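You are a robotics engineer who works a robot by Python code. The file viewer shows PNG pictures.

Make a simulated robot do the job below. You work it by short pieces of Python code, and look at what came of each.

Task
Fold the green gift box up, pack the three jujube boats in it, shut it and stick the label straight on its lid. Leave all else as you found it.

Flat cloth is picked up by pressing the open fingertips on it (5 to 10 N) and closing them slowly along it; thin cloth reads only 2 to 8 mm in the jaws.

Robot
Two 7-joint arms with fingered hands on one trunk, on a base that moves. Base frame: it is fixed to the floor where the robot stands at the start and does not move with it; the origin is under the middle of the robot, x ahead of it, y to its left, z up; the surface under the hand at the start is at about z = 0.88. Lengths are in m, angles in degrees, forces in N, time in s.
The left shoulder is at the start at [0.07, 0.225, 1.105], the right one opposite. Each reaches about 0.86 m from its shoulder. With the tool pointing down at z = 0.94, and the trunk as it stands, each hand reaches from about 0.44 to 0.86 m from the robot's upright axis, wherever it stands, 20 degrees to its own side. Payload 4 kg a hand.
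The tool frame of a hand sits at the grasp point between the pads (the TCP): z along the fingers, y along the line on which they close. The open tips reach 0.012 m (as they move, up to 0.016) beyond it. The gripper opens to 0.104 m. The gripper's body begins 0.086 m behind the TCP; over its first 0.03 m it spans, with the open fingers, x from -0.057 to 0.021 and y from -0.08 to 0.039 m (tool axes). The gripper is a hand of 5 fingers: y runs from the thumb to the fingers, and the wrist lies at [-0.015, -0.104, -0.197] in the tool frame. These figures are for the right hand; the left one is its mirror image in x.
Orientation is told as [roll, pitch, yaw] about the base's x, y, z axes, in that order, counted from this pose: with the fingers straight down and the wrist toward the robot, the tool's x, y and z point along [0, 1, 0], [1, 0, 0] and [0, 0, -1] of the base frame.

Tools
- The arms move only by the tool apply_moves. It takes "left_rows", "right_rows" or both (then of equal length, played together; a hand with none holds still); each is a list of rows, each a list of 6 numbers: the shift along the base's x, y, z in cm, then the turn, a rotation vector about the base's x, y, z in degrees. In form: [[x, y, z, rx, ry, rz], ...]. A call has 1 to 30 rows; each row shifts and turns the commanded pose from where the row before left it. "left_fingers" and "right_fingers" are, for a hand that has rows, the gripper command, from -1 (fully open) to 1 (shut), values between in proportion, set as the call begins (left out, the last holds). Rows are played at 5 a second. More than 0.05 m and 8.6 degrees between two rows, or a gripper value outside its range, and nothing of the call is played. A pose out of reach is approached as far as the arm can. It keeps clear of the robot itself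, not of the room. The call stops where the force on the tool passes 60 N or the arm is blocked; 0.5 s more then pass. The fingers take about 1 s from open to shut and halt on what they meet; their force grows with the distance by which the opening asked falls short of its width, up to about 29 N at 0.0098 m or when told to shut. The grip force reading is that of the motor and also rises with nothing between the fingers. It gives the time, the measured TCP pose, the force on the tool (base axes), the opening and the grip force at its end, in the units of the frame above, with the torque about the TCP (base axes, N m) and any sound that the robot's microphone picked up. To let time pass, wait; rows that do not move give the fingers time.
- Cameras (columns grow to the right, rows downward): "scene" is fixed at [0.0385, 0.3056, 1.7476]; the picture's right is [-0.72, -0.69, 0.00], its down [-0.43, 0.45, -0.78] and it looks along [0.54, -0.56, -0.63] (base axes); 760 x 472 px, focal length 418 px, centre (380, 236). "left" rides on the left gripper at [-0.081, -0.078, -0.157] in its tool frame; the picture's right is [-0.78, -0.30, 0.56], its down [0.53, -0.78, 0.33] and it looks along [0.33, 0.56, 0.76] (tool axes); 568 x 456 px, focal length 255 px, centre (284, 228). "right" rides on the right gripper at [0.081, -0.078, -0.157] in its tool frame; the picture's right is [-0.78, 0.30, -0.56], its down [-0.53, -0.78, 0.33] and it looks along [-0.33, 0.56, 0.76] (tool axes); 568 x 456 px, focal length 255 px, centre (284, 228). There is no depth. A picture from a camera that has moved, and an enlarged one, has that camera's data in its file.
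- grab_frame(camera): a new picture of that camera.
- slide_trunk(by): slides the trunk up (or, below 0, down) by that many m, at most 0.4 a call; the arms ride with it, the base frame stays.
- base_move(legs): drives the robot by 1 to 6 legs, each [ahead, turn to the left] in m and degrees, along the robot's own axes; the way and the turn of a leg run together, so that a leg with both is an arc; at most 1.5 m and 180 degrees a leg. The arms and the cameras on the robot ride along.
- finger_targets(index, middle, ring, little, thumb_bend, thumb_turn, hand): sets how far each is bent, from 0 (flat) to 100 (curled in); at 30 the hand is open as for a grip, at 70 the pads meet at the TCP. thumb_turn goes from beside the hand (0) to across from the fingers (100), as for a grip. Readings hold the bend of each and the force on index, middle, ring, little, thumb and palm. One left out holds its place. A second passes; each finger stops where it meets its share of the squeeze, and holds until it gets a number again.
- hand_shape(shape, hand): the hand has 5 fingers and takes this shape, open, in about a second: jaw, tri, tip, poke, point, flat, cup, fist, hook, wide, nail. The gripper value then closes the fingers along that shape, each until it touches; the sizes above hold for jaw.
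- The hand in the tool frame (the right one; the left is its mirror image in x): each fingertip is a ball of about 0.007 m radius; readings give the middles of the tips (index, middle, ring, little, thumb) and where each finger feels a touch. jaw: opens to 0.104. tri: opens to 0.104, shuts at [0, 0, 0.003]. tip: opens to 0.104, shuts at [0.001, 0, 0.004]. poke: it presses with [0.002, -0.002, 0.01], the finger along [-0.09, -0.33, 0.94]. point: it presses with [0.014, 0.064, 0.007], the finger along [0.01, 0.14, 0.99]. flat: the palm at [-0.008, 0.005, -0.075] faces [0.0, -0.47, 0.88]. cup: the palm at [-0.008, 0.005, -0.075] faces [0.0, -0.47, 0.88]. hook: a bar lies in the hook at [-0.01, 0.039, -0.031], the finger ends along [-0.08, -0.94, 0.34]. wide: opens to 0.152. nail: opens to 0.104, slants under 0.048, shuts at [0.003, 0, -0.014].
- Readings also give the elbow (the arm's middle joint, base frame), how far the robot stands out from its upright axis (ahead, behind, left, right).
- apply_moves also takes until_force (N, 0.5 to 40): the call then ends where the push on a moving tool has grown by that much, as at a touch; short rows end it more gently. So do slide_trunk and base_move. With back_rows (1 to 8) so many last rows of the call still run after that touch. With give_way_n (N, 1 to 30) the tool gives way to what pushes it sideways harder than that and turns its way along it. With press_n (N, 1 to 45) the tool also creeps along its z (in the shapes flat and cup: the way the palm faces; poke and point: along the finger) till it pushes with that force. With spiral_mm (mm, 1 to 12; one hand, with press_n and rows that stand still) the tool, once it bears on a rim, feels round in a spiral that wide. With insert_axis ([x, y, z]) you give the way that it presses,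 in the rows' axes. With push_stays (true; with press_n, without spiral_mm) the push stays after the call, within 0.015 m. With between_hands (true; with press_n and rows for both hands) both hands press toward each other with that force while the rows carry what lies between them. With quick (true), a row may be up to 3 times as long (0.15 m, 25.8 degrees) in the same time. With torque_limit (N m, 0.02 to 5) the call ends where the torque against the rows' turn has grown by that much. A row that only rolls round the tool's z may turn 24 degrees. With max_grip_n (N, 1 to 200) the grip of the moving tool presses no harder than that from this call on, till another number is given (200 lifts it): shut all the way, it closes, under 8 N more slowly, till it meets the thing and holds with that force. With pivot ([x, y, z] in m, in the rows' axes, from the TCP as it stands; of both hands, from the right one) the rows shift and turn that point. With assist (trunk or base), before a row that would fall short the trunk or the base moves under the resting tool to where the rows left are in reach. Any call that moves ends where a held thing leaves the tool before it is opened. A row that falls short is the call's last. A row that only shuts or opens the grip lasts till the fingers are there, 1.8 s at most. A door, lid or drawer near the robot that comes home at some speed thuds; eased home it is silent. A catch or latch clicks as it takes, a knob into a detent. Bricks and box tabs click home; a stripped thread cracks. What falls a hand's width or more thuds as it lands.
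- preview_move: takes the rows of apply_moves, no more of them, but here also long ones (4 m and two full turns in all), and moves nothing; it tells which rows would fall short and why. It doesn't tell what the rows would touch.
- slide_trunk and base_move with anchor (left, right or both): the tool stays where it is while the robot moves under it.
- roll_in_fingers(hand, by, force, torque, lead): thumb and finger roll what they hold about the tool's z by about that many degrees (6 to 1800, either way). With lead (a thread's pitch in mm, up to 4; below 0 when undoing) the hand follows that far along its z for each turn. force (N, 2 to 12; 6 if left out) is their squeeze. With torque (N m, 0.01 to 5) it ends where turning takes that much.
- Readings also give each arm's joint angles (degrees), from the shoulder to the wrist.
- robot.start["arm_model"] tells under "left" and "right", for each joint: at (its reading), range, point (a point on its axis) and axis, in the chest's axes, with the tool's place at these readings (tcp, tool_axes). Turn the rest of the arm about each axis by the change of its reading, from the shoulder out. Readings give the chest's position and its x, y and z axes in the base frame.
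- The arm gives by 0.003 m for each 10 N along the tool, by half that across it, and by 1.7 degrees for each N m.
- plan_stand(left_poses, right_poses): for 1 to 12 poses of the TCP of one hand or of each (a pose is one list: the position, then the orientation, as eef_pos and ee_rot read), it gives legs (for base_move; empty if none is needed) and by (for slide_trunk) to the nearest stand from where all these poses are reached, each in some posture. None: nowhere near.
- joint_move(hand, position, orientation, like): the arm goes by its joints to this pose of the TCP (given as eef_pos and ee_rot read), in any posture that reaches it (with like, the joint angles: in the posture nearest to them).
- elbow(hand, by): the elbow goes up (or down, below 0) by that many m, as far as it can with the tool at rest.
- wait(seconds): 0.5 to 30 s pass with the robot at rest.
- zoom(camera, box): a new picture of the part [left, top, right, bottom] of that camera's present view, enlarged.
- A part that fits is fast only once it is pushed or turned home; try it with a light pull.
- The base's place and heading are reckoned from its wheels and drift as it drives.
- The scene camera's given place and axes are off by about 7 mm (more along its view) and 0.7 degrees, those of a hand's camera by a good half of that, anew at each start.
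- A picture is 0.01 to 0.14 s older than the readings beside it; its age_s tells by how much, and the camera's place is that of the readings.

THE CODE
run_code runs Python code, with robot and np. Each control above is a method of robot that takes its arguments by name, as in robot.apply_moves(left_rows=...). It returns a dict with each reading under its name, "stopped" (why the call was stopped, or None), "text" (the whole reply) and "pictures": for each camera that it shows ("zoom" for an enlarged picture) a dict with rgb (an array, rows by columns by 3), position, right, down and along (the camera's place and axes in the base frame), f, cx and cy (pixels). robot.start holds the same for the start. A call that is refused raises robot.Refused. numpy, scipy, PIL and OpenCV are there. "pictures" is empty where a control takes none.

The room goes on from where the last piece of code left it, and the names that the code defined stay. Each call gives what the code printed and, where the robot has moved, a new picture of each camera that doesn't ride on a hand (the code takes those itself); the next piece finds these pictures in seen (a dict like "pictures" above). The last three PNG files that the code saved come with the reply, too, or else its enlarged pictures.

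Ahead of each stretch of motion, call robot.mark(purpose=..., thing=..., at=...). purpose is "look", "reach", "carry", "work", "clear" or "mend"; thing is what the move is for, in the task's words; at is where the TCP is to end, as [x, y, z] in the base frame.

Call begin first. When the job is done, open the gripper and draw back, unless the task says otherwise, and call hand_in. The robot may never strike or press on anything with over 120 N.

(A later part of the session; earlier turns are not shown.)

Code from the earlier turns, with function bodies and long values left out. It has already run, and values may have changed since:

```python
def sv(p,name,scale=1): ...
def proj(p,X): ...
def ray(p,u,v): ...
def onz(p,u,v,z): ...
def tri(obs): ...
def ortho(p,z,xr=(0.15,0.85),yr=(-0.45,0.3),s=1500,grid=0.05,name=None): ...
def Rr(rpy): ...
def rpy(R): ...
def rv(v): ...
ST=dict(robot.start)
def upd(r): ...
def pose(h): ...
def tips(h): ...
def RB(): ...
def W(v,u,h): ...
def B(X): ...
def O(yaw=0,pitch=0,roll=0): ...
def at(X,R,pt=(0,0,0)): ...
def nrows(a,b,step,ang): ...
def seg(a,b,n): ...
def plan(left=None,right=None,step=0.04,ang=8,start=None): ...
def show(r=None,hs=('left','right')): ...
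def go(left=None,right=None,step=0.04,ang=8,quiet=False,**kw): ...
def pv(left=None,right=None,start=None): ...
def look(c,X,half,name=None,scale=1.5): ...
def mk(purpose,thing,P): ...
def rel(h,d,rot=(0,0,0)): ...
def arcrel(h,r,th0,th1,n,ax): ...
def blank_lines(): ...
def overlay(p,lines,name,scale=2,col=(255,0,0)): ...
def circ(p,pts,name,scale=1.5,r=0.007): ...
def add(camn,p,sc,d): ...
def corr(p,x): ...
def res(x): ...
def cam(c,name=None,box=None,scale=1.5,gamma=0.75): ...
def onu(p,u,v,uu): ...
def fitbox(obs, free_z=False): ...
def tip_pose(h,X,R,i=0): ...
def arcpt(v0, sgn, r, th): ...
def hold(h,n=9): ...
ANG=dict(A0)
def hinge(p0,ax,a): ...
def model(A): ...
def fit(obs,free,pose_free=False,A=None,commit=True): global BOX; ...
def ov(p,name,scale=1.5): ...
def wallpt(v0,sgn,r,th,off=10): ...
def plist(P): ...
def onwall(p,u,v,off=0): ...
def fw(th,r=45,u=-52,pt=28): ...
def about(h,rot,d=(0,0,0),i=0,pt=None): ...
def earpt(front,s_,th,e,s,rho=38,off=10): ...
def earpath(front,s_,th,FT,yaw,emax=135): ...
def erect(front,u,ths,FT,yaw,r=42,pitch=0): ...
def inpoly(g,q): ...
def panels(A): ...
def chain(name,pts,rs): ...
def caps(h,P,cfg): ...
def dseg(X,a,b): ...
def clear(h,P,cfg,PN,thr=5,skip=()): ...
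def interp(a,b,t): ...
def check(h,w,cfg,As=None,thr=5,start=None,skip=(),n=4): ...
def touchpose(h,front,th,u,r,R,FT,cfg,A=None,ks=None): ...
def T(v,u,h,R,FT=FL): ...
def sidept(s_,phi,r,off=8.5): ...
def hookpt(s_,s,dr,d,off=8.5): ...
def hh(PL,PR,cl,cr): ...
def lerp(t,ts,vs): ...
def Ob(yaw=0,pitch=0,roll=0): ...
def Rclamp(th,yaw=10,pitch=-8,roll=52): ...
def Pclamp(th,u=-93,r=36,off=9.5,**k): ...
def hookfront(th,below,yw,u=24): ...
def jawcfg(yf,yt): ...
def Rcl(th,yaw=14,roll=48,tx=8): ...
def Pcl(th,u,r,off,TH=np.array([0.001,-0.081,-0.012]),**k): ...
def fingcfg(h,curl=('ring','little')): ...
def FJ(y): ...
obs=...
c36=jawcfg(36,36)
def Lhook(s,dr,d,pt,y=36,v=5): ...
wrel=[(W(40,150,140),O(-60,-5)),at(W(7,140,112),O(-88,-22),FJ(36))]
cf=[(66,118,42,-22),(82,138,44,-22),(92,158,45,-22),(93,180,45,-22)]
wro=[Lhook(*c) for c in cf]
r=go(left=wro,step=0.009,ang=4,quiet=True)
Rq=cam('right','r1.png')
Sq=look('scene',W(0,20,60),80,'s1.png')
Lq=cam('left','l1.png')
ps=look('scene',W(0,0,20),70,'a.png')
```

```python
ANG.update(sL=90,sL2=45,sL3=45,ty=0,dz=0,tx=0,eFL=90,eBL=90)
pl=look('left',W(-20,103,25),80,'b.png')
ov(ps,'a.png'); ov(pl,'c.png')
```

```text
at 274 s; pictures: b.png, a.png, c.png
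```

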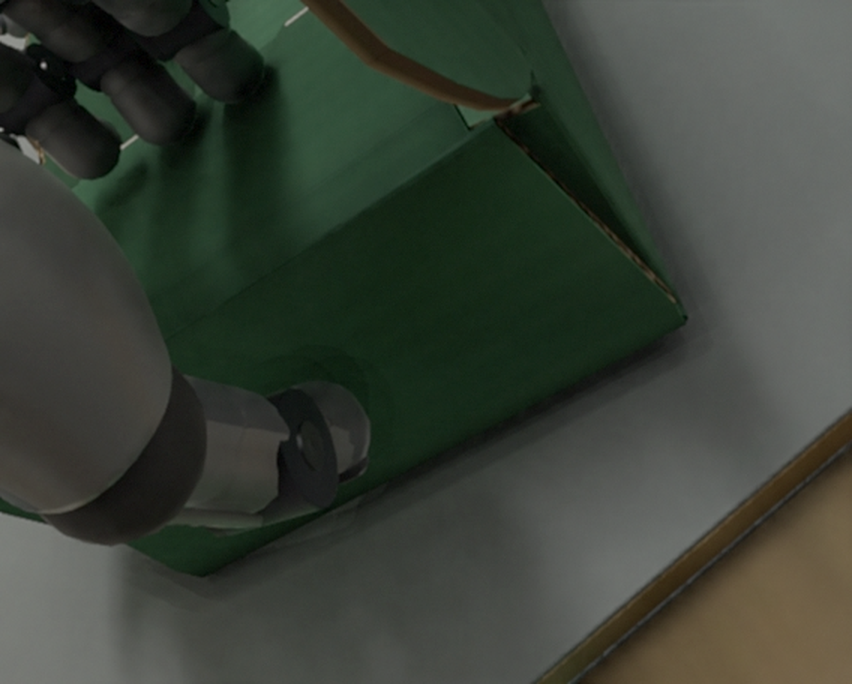

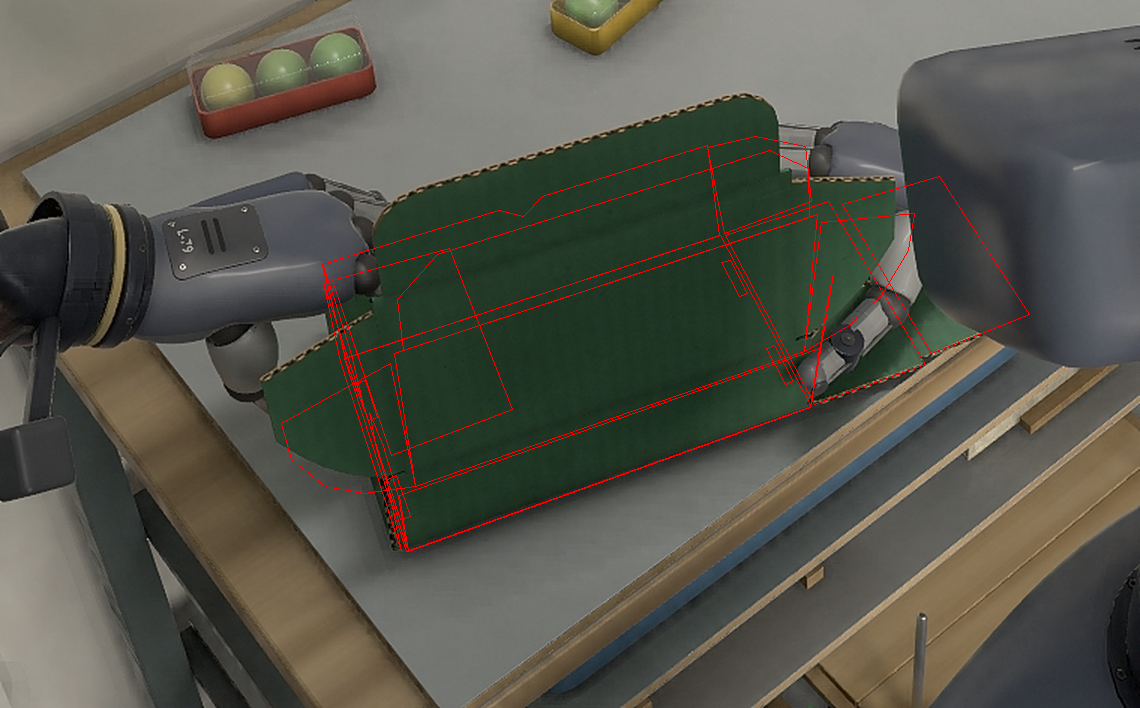

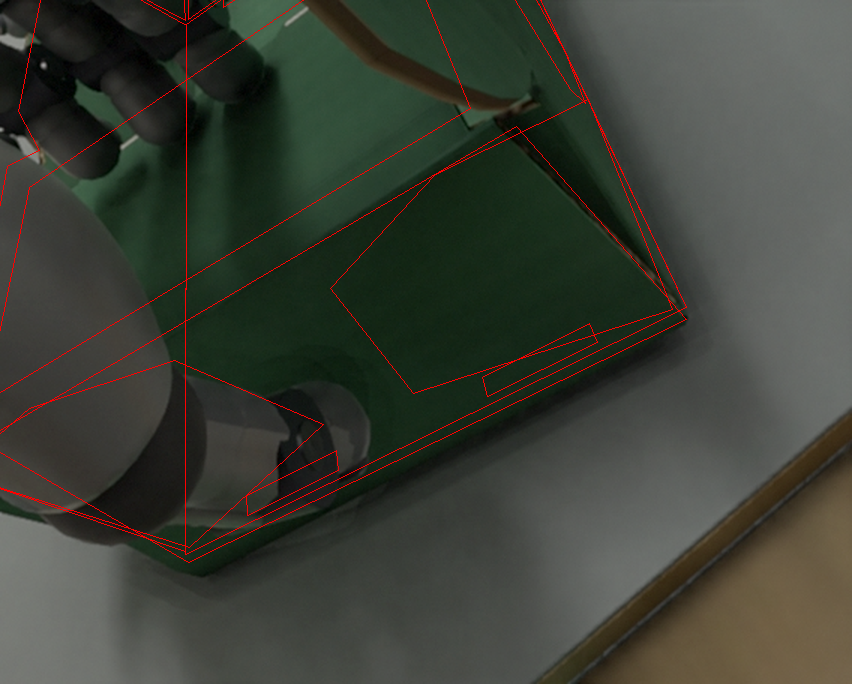

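```python
fit([(ps,1.5,{'cBL':(398,549),'cBR':(812,403),'lidtipL':(372,298),'lidtipR':(792,171),'dL1':(262,380),'dR1':(895,180)}),
     (pl,1.5,{'cBL':(686,315),'cFL':(203,570),'sideBL':(498,122)})],['b','l','sL','ty','dz','tx'],True)
ov(ps,'a.png'); ov(pl,'c.png'); show()
pr=cam('right'); ov(pr,'b.png')
```

```text
{'b': 77.7, 'l': 13.8, 'sL': 91.3, 'ty': 4.0, 'dz': 0.3, 'tx': 0.3} c [ 0.5648 -0.0925  0.8905] yaw -23.8 res [ 1.   0.3 -2.1  2.1 -0.1  1.3 -0.3 -0.1  0.7 -0.2 -1.1 -0.1  0.  -2.
 -0.5 -0.5 -1.9  0.3]
left tcpB [-3.3 88.6 59.3] rot [0.0, -22.0, -113.2] F(box) [-1.3  0.9  3.8] gap 0.0568 ff [0.7, 2.8, 0.1, 0.1, 0.0, 0.0]
   index [-8.8 53.8 68.7] mid [ 7.4 54.  70.7] thumb [ -3.6 120.4  43.6] q [58.1, 40.7, -46.5, 97.1, 116.9, -78.7, -55.1]
right tcpB [  16.3 -104.4    3.9] rot [32.8, -33.0, 8.0] F(box) [ 0.1 -1.   2.8] gap 0.1313 ff [0.1, 5.0, 0.1, 0.0, 2.2, 0.0]
   index [ 70.3 -70.8  67.6] mid [ 86.9 -73.3  53.1] thumb [-72.4 -96.9  46.3] q [-4.3, 28.9, -2.9, 134.0, 58.7, -49.3, 6.9]
at 274 s; pictures: a.png, c.png, b.png
```

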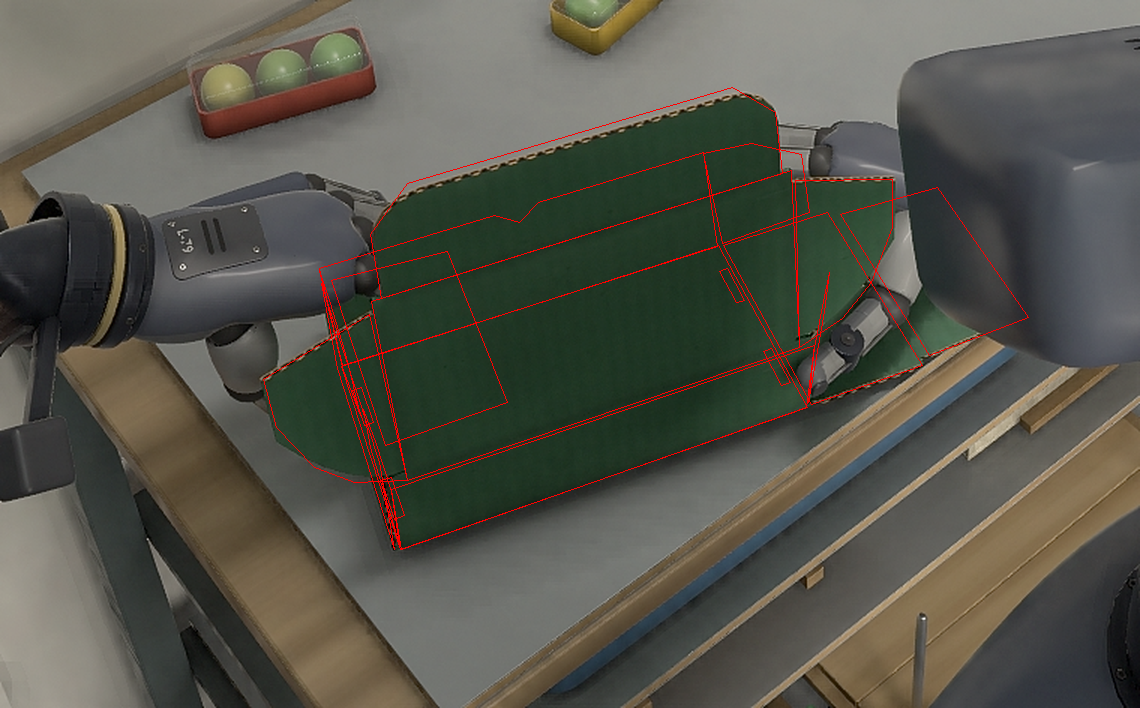

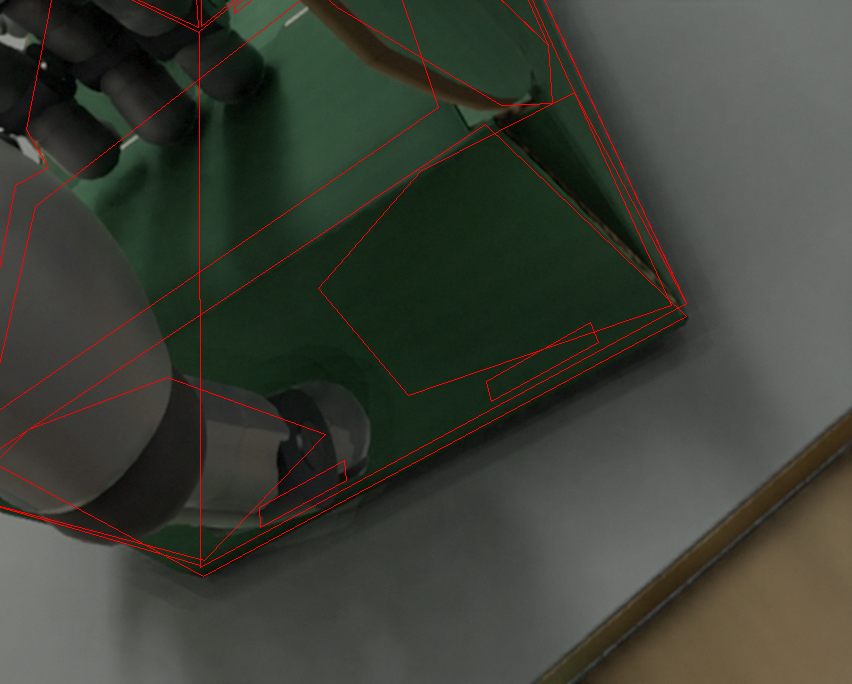

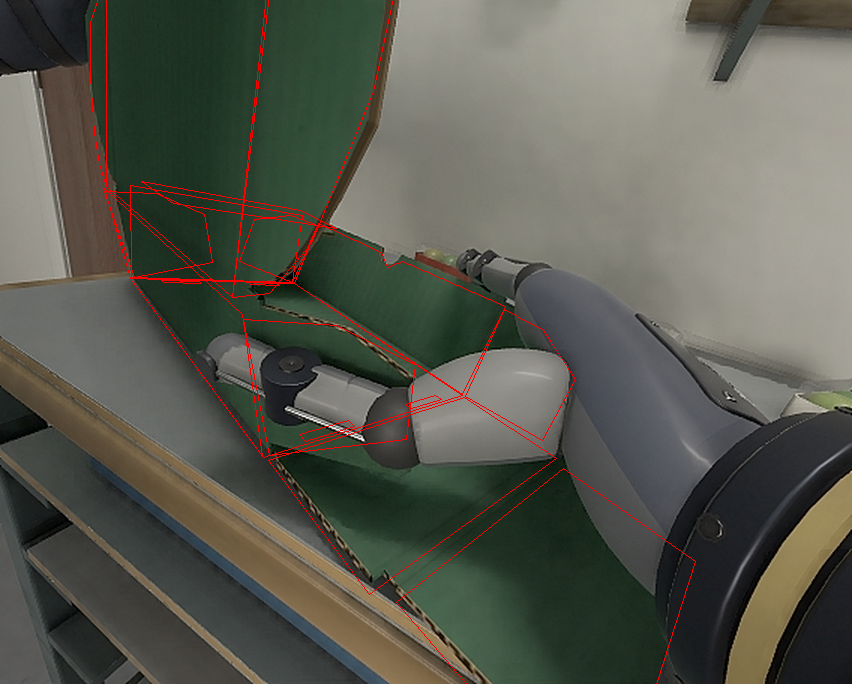

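```python
print(hookpt(1,90,205,44))
P1=at(W(7,61.5,52.5),O(-90,-17),FJ(27)); P2=at(W(7,73,34),O(-90,-7),FJ(20)); P3=at(W(7,88.8,26),O(-90,0),FJ(11.75))
for P,y in((P1,27),(P2,20),(P3,11.75)):
    print(B(P[0]),'thumb',B(P[0]+P[1]@np.array([0,-y/1000,0.003])))
mk('work','left inner wall of the gift box',P3)
r=go(left=[P1],step=0.008,left_fingers=0.27)
if not r['stopped']:
    r=go(left=[P2],step=0.008,left_fingers=0.54)
show(None,['right'])
pl=cam('left','b.png'); pr=cam('right','c.png')
```

```text
(np.float64(59.83020214559145), np.float64(47.30841267322076))
[-4.  88.6 48.9] thumb [ -4.  113.6  38.1]
[-4.  93.4 36. ] thumb [ -4.  112.9  30.6]
[ -4.  100.6  30.5] thumb [ -4.  112.3  27.5]
stopped: None t 275.1
  > left joints allow a turn about the tool's z of: [130.0, -200.0]
left tcpB [-4.6 86.8 48.3] rot [-0.2, -16.9, -114.1] F(box) [-0.5 -0.3  1.9] gap 0.0459 ff [1.9, 1.0, 0.4, 0.0, 1.7, 0.0]
   index [-10.7  55.5  53.5] mid [ 5.5 54.3 54.1] thumb [ -4.9 111.7  36.6] q [60.9, 40.3, -50.1, 97.4, 114.1, -79.9, -53.7]
stopped: None t 276.2
  > left joints allow a turn about the tool's z of: [140.0, -200.0]
left tcpB [-6.3 91.  43.3] rot [0.5, -7.8, -114.1] F(box) [-4.1 -4.8 14.7] gap 0.0422 ff [5.4, 8.6, 1.6, 0.0, 0.5, 0.1]
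   index [-13.4  61.9  43.4] mid [ 4.5 59.4 44.2] thumb [ -6.5 114.5  38.3] q [64.9, 39.5, -53.8, 99.2, 107.7, -82.3, -49.3]
right tcpB [  16.  -105.5    3.2] rot [32.7, -33.4, 8.2] F(box) [-0.4  0.1  3.6] gap 0.1312 ff [0.0, 5.3, 0.0, 0.0, 2.1, 0.1]
   index [ 69.5 -72.   67.4] mid [ 84.5 -74.   52.4] thumb [-72.4 -99.1  45.6] q [-4.2, 28.9, -3.0, 134.0, 58.8, -49.3, 6.8]
at 276 s; pictures: scene, b.png, c.png
```

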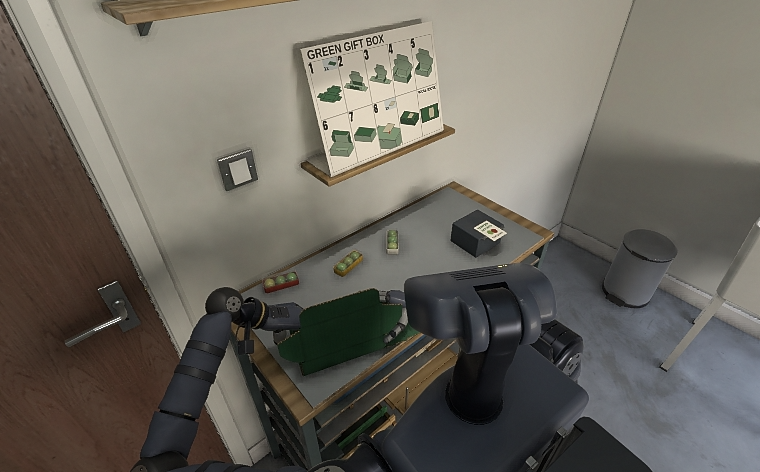

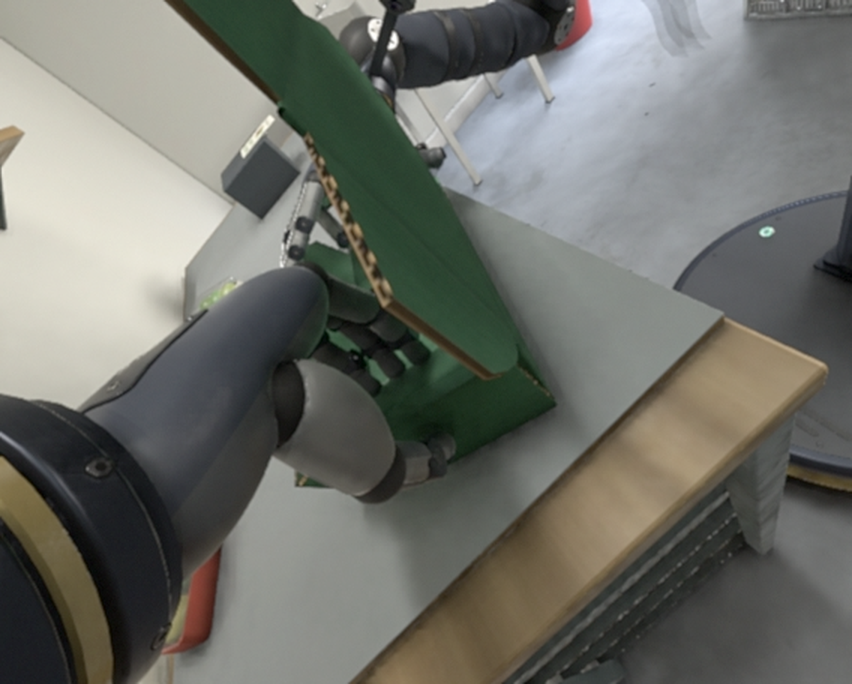

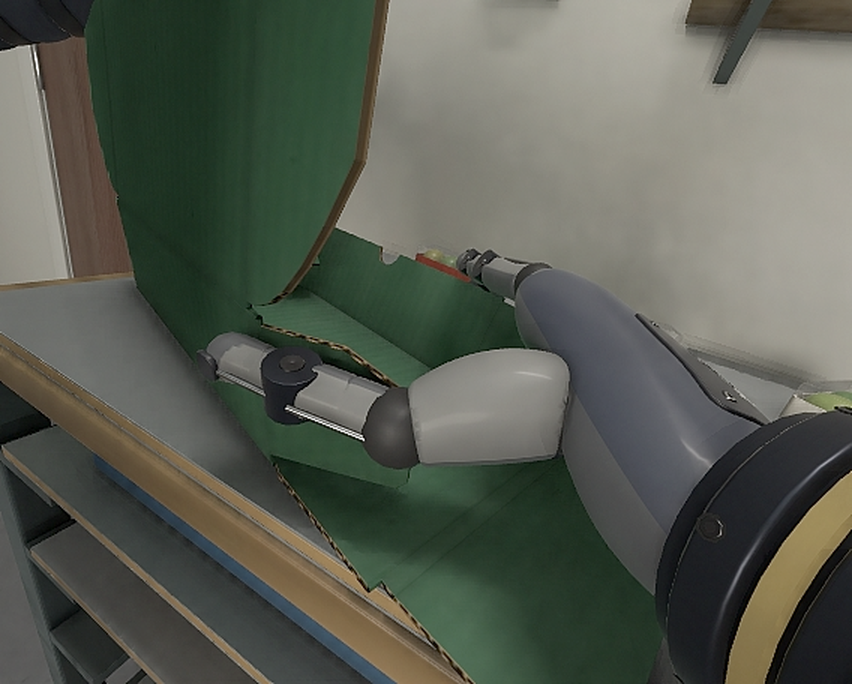

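```python
pl=look('left',W(-20,90,45),70,'b.png'); pr=look('right',W(20,80,40),45,'c.png'); ps=look('scene',W(0,60,40),45,'a.png')
print(ST['left_finger touches'] if 'left_finger touches' in ST else [k for k in ST if k.startswith('left')])
```

```text
['left_eef_pos', 'left_ee_rot', 'left_ft_force', 'left_torque', 'left_finger_gap', 'left_gripper_force', 'left_shape', 'left_bend', 'left_finger forces', 'left_fingertips', 'left_joint angles', 'left_elbow', "left joints allow a turn about the tool's z of", 'left_mean force', 'left_still pressing with', 'left_touch']
at 276 s; pictures: b.png, c.png, a.png
```

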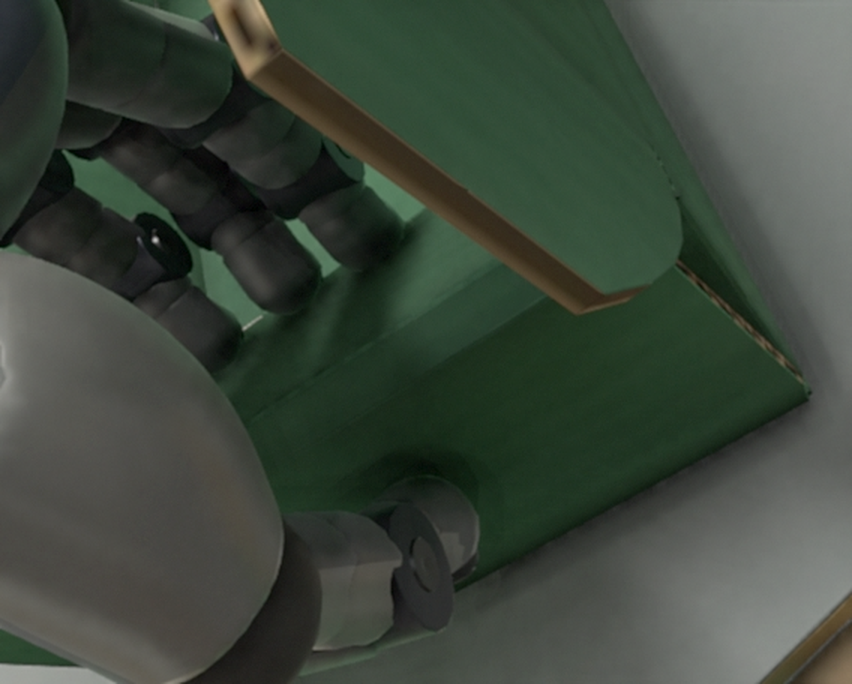

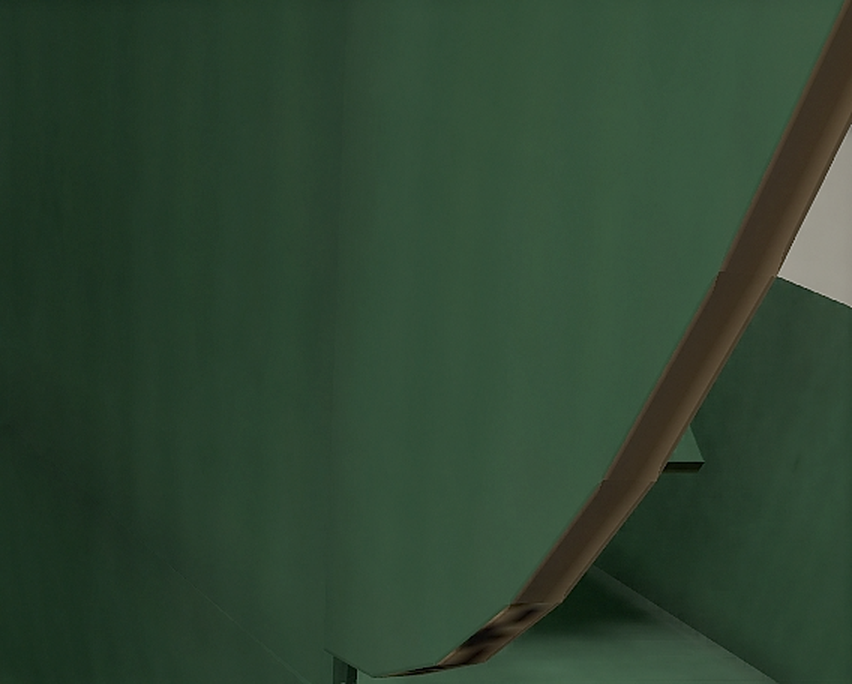

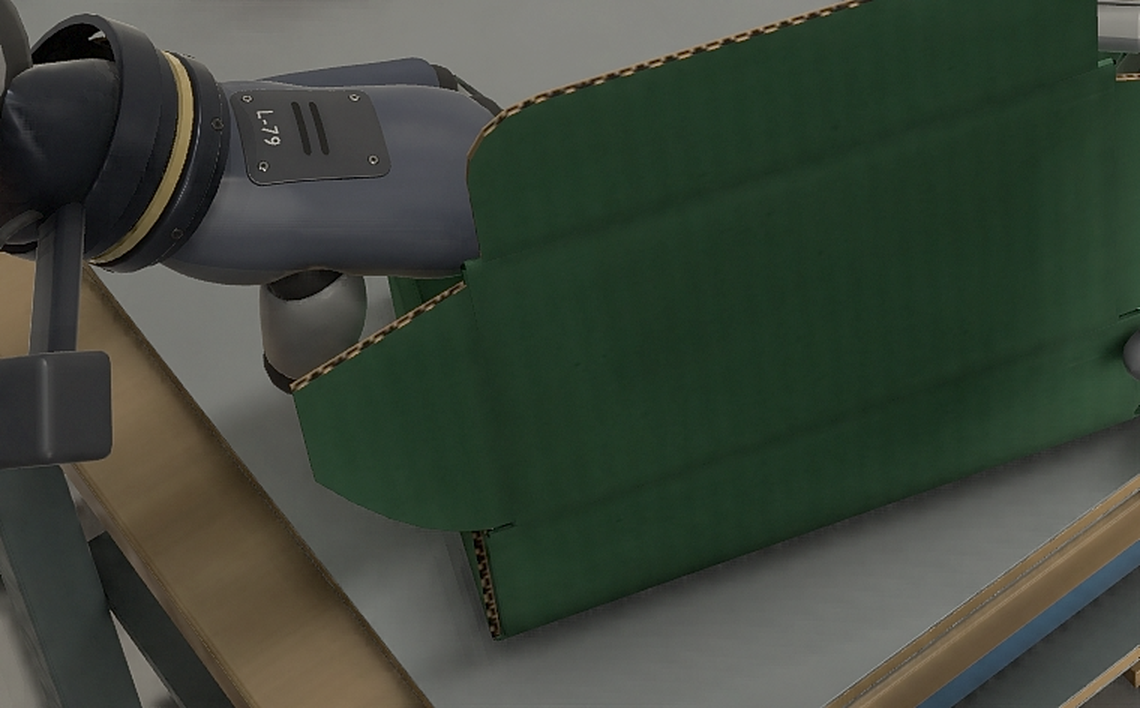

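```python
ps=look('scene',W(0,0,20),70,'a.png'); pr=look('right',W(0,0,30),120,'c.png'); pl=look('left',W(0,100,30),110,'b.png')
```

```text
at 276 s; pictures: a.png, c.png, b.png
```

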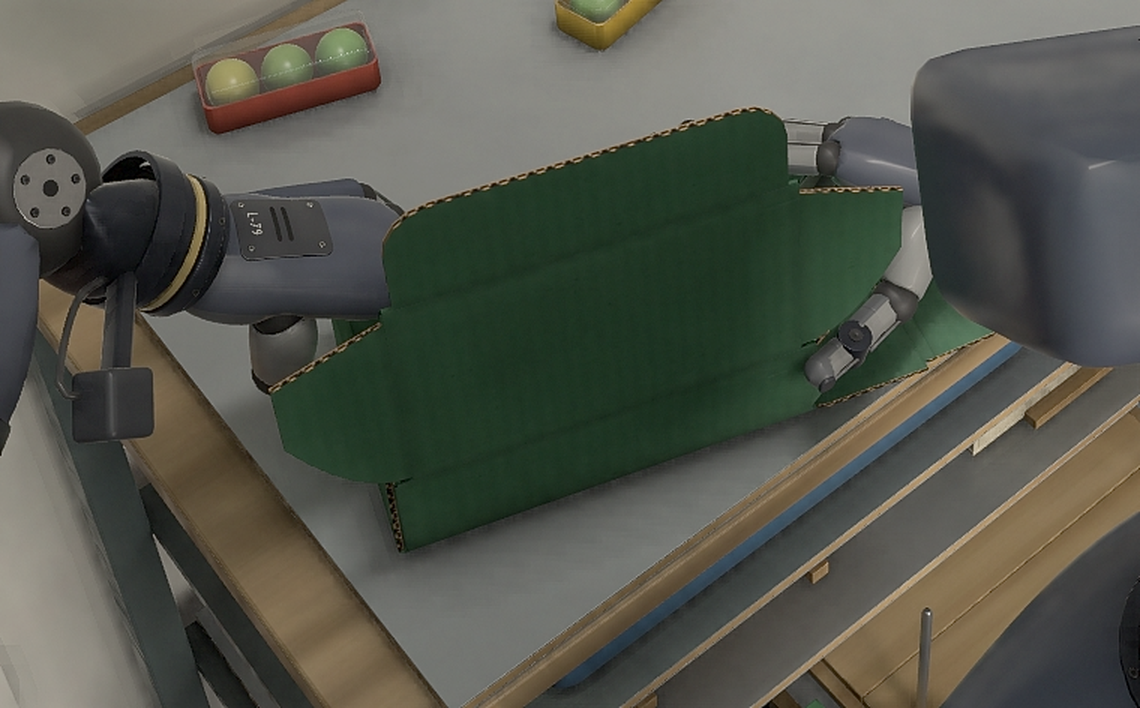

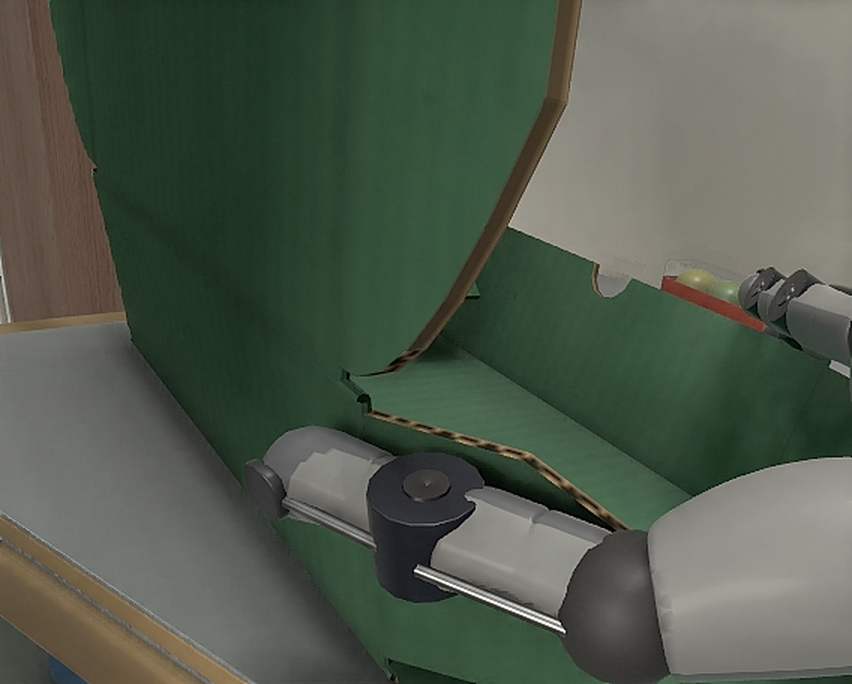

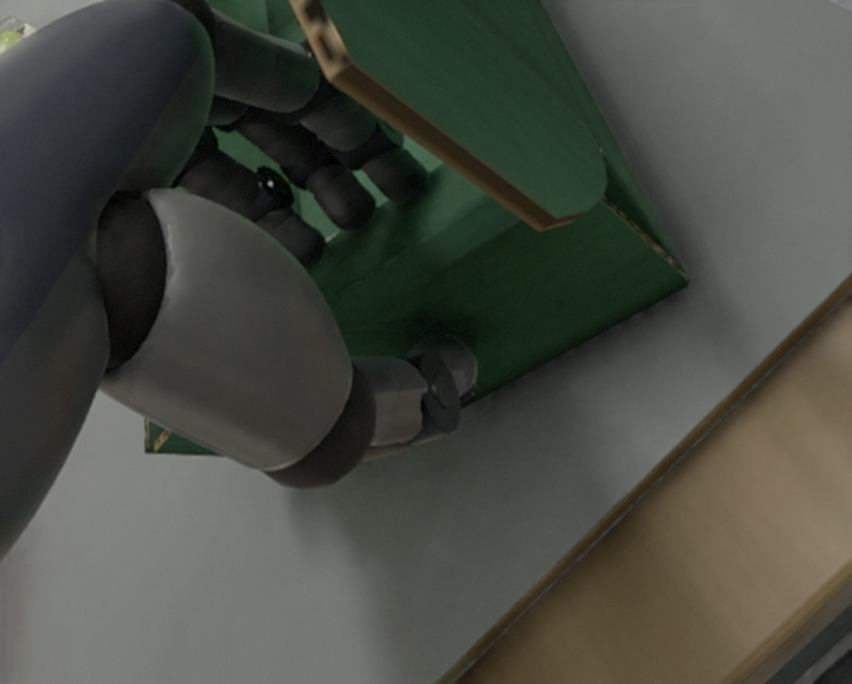

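```python
ANG.update(sL2=45,sL3=70,ty=0,dz=0,tx=0)
fit([(ps,1.5,{'cBL':(403,550),'cBR':(817,405),'lidtipL':(380,311),'lidtipR':(799,181),'dL1':(272,391),'dR1':(902,189)}),
     (pl,1.5,{'cBL':(687,281),'FtopL':(147,451)}),
     (pr,1.5,{'cBL':(132,341),'cBR':(388,670),'nL':(596,262),'nR':(630,278),'BtopL':(94,173),'BtopR':(364,405),'inFL':(478,295)})],['b','l','f','sL3','ty','dz','tx'],True)
ov(ps,'a.png'); ov(pl,'b.png'); ov(pr,'c.png'); show(); print(ST['left_touch'],ST['left_torque'],ST['right_bend'])
```

```text
{'b': 84.3, 'l': 6.3, 'f': 76.2, 'sL3': 82.1, 'ty': -0.2, 'dz': 0.4, 'tx': 0.1} c [ 0.5659 -0.092   0.8905] yaw -23.6 res [ 0.9  0.1 -3.   0.6 -0.2  1.8  0.3  0.2 -0.7 -0.2 -1.2 -1.1 -1.  -1.6
  0.1  0.  -0.3 -0.9 -0.5  0.6 -0.6 -0.4  1.3 -0.3 -0.1 -0.1  0.   1.
  1.4  0.7]
left tcpB [-6.8 90.1 43.3] rot [0.5, -7.8, -114.1] F(box) [-4.1 -4.8 14.7] gap 0.0422 ff [5.4, 8.6, 1.6, 0.0, 0.5, 0.1]
   index [-14.   61.1  43.4] mid [ 3.9 58.5 44.2] thumb [ -7.  113.7  38.3] q [64.9, 39.5, -53.8, 99.2, 107.7, -82.3, -49.3]
right tcpB [  14.8 -106.4    3.2] rot [32.7, -33.4, 8.2] F(box) [-0.4  0.1  3.6] gap 0.1312 ff [0.0, 5.3, 0.0, 0.0, 2.1, 0.1]
   index [ 68.4 -73.   67.4] mid [ 83.4 -75.1  52.4] thumb [-73.5 -99.7  45.6] q [-4.2, 28.9, -3.0, 134.0, 58.8, -49.3, 6.8]
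[[-0.0072, 0.0265, 0.0067], [0.0113, 0.0303, 0.0113], [0.0307, 0.0251, 0.0072], None, [0.0, -0.0162, 0.0037]] [-0.47, 0.09, -0.11] [7.0, 11.0, 100.0, 100.0, 43.0, 46.0]
at 276 s; pictures: a.png, b.png, c.png
```

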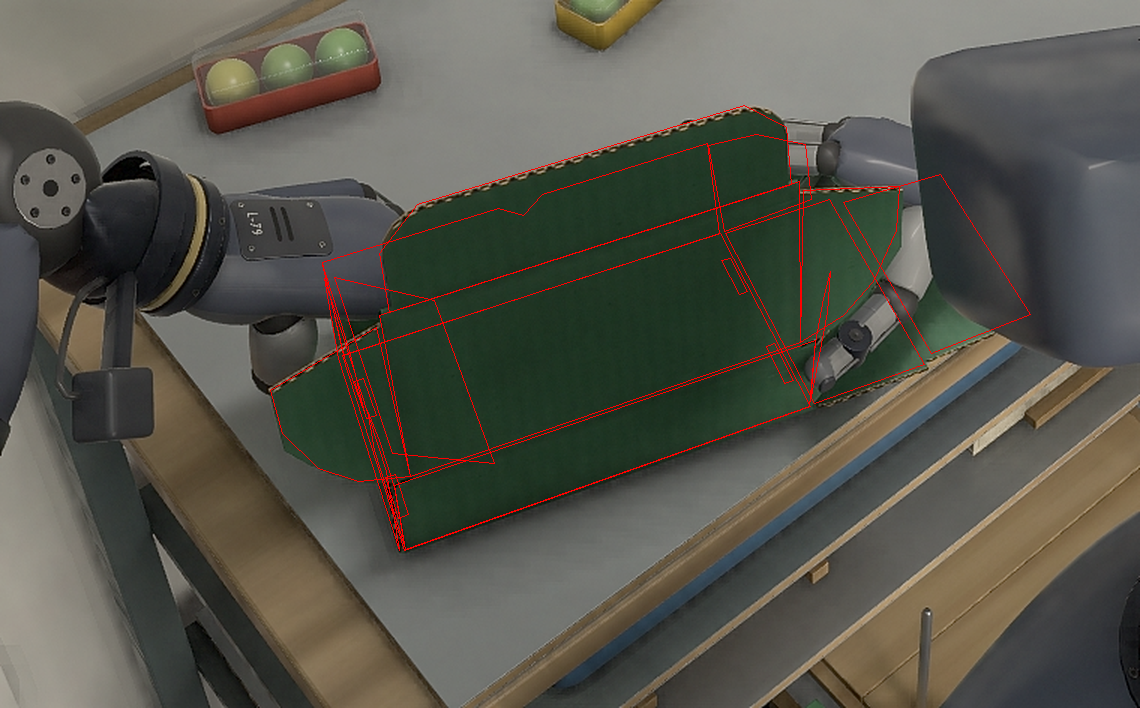

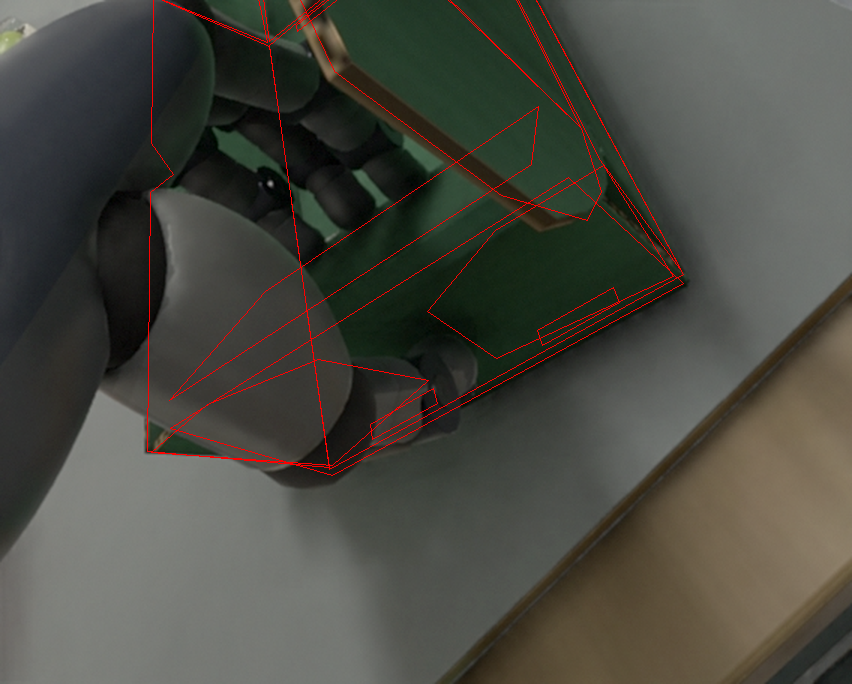

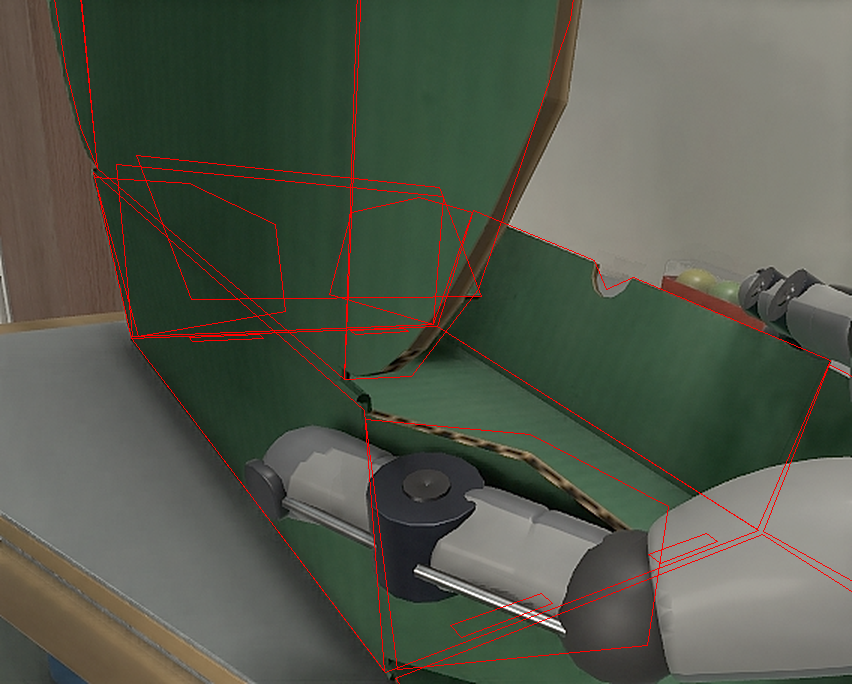

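```python
mk('work','left inner wall of the gift box',W(-5,97,30))
Pa=(W(-5,85.5,46),O(-90,-8))
r=go(left=[Pa],step=0.004)
print(ST['left_fingertips'],ST['left_touch'])
pl=look('left',W(0,100,30),110,'b.png'); pr=look('right',W(0,0,30),120,'c.png')
```

```text
stopped: None t 277.2
  > left joints allow a turn about the tool's z of: [130.0, -200.0]
left tcpB [-4.3 88.8 42.6] rot [-0.2, -7.6, -113.3] F(box) [-3.8 -1.  11.6] gap 0.0418 ff [4.3, 4.8, 0.7, 0.1, 2.2, 0.0]
   index [-9.8 58.6 42.9] mid [ 7.6 56.9 43.2] thumb [ -5.  112.3  37.2] q [65.2, 38.9, -54.0, 98.8, 107.5, -82.4, -48.2]
[[-0.0057, 0.03, 0.0038], [0.0117, 0.0318, 0.0036], [0.0281, 0.0259, -0.0003], [0.0428, 0.027, -0.0119], [-0.0006, -0.024, 0.0023]] [[-0.0059, 0.0249, 0.0089], [0.0137, 0.0289, 0.0115], [0.0294, 0.0241, 0.0059], None, [-0.0009, -0.0176, 0.0027]]
at 277 s; pictures: scene, b.png, c.png
```

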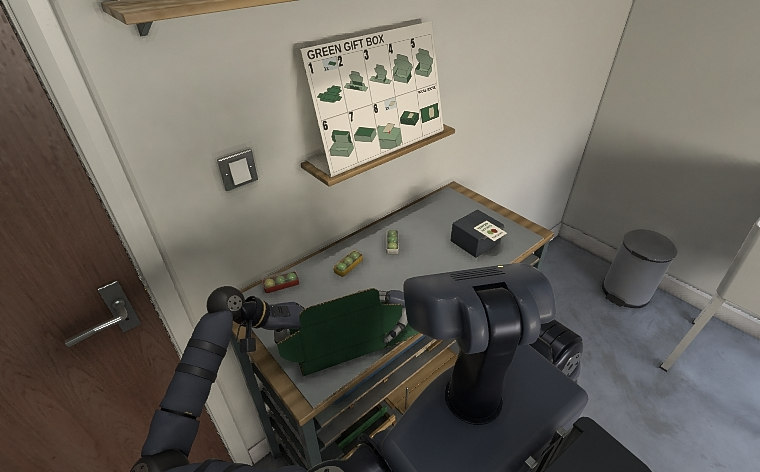

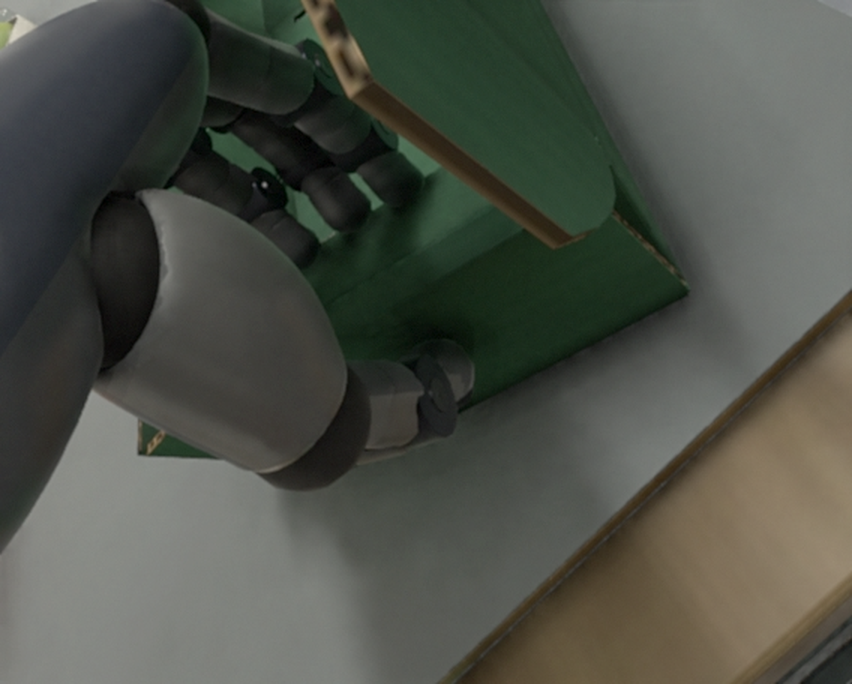

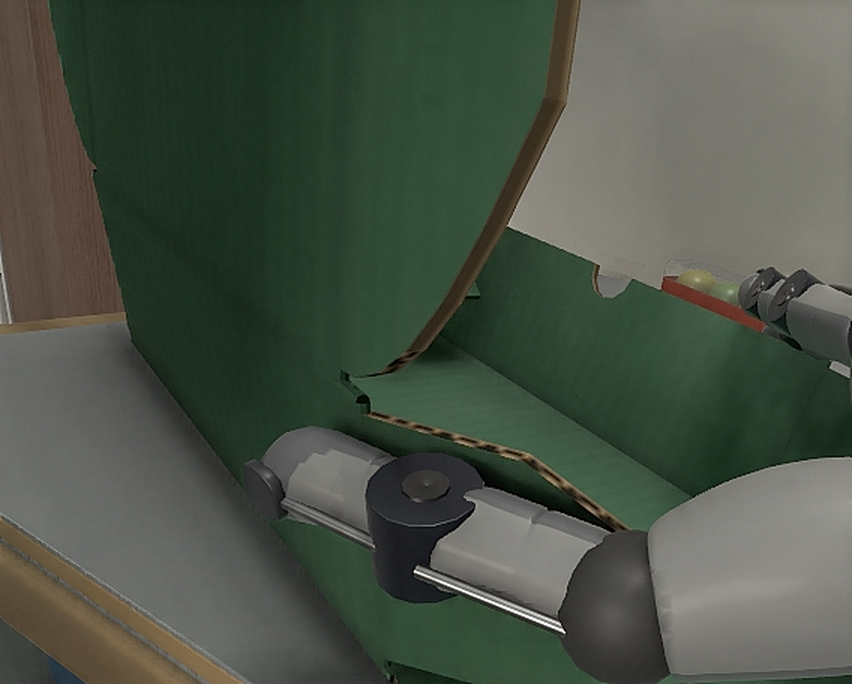

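```python
p,R=pose('right'); print(ST['right_fingertips'],ST['right_touch'],ST['right_bend'])
for q in ([-11,82,-12],[-11,71,-3],[-11,59,4],[-11,39,4]): print(q,B(p+R@np.array(q)/1000))
print([B(p+R@np.array(t)) for t in ST['right_touch'] if t is not None])
print(R.T@RB())
```

```text
[[0.0103, 0.088, -0.0157], [-0.0081, 0.0895, -0.005], [-0.0245, -0.0095, -0.0624], [-0.0364, -0.0105, -0.0674], [0.085, -0.0363, -0.0338]] [None, [-0.0095, 0.0791, -0.0166], None, None, [0.0793, -0.0307, -0.0339]] [7.0, 11.0, 100.0, 100.0, 43.0, 46.0]
[-11, 82, -12] [ 79.6 -84.4  51.9]
[-11, 71, -3] [ 72.8 -82.9  39.6]
[-11, 59, 4] [ 65.  -83.3  28. ]
[-11, 39, 4] [ 50.8 -92.1  17. ]
[array([ 76. , -88.1,  54.3]), array([-65.6, -99.2,  46. ])]
[[-0.69695439  0.5575275   0.45101848]
 [ 0.70892794  0.44089924  0.55048074]
 [ 0.10805445  0.70339956 -0.70253348]]
at 277 s; pictures: none, as the robot has not moved
```

```python
r=go(left=[rel('left',[-1,-2.5,7])],step=0.004)
mk('work','front wall of the gift box',pose('right'))
r=upd(robot.finger_targets(hand='right',middle=23)); show(r)
print(ST['left_fingertips'],ST['left_touch'])
pl=look('left',W(0,100,30),110,'b.png'); pr=look('right',W(0,0,30),120,'c.png')
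```

```text
stopped: None t 277.9
  > left joints allow a turn about the tool's z of: [140.0, -200.0]
left tcpB [-6.  88.2 43.2] rot [-0.4, -7.2, -113.1] F(box) [-0.4  0.7  2.4] gap 0.0404 ff [2.5, 1.8, 0.0, 0.0, 2.4, 0.0]
   index [-11.7  60.8  42.8] mid [ 5.3 57.9 42.5] thumb [ -6.9 112.1  37.4] q [65.6, 38.8, -54.0, 99.2, 107.3, -82.7, -47.2]
stopped: None t 278.8
left tcpB [-5.8 88.3 43.5] rot [-0.4, -7.2, -113.1] F(box) [-0.2  0.9  2.9] gap 0.0403 ff [2.7, 1.6, 0.0, 0.0, 2.5, 0.0]
   index [-11.6  60.9  43.1] mid [ 5.5 58.  42.8] thumb [ -5.9 112.2  37.5] q [65.7, 38.8, -54.0, 99.2, 107.2, -82.7, -47.1]
right tcpB [  16.8 -104.8    4.6] rot [32.7, -33.4, 8.3] F(box) [ 0.3 -0.9  4.4] gap 0.1313 ff [0.0, 5.9, 0.1, 0.0, 1.8, 0.0]
   index [ 70.3 -71.3  68.8] mid [ 84.8 -74.1  51.6] thumb [-72.4 -96.8  51.2] q [-4.1, 29.0, -2.9, 134.0, 59.0, -49.3, 6.7]
[[-0.006, 0.0271, 0.0039], [0.011, 0.03, 0.0045], [0.0281, 0.0259, -0.0003], [0.0428, 0.027, -0.0119], [0.0001, -0.0245, 0.003]] [[-0.0054, 0.025, 0.0088], [0.0135, 0.0289, 0.012], None, None, [-0.0003, -0.0187, 0.0028]]
at 279 s; pictures: scene, b.png, c.png
```

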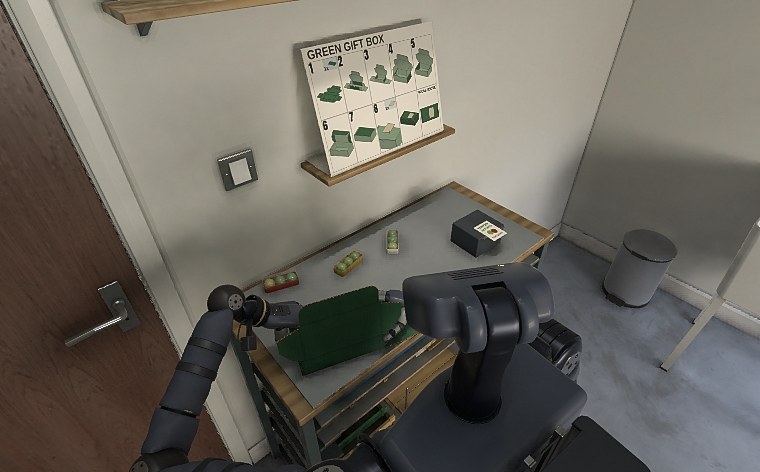

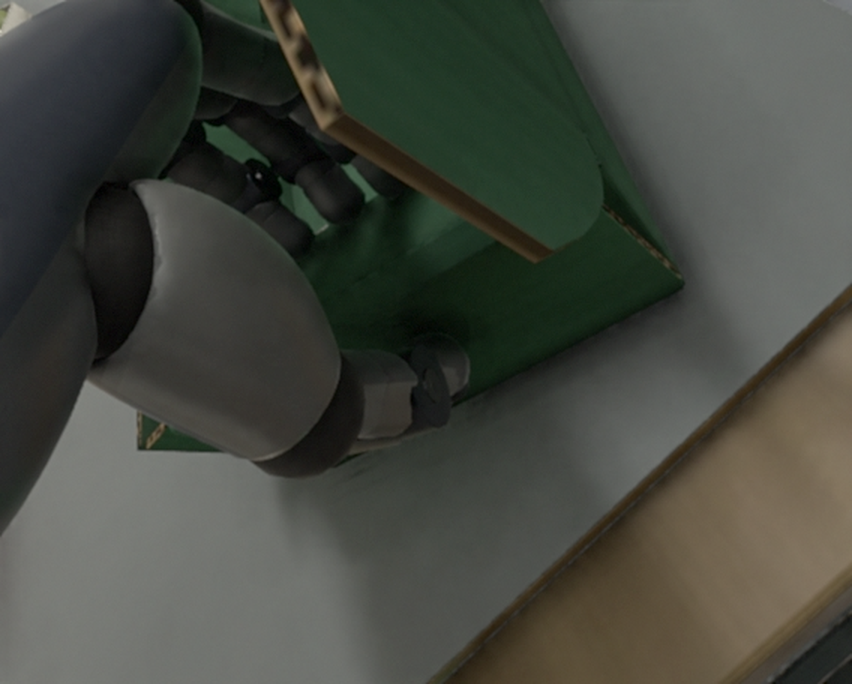

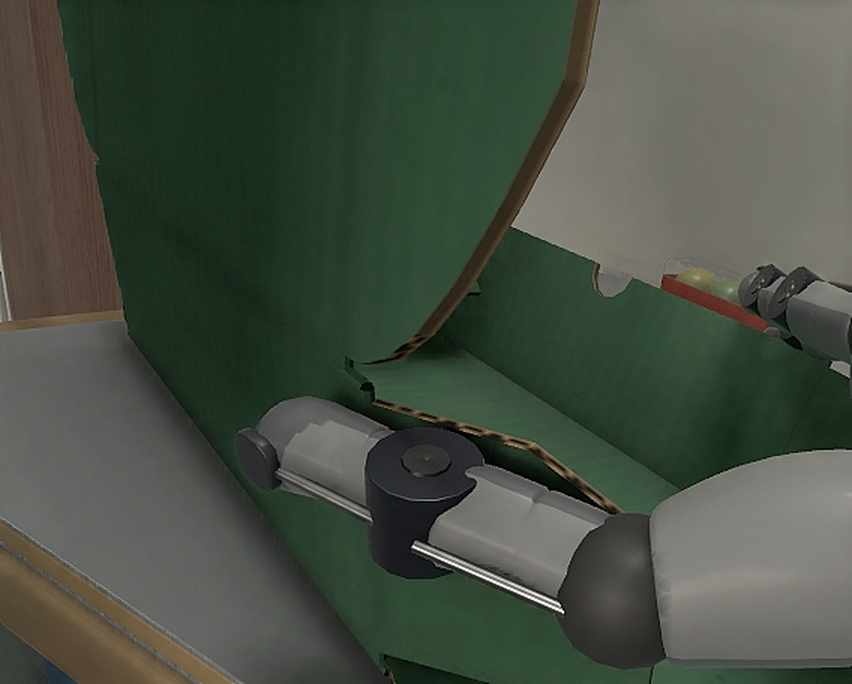

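```python
def bright(p,name,g=2.2,scale=1.5):
    q=dict(p); q['rgb']=np.clip(p['rgb'].astype(float)*g,0,255).astype(np.uint8); sv(q,name,scale); return q
p1=look('left',W(-15,101,58),40); bright(p1,'a.png')
p2=look('left',W(62,101,50),38); bright(p2,'b.png')
p3=look('left',W(-60,101,35),38); bright(p3,'c.png')
```

```text
at 279 s; pictures: a.png, b.png, c.png
```

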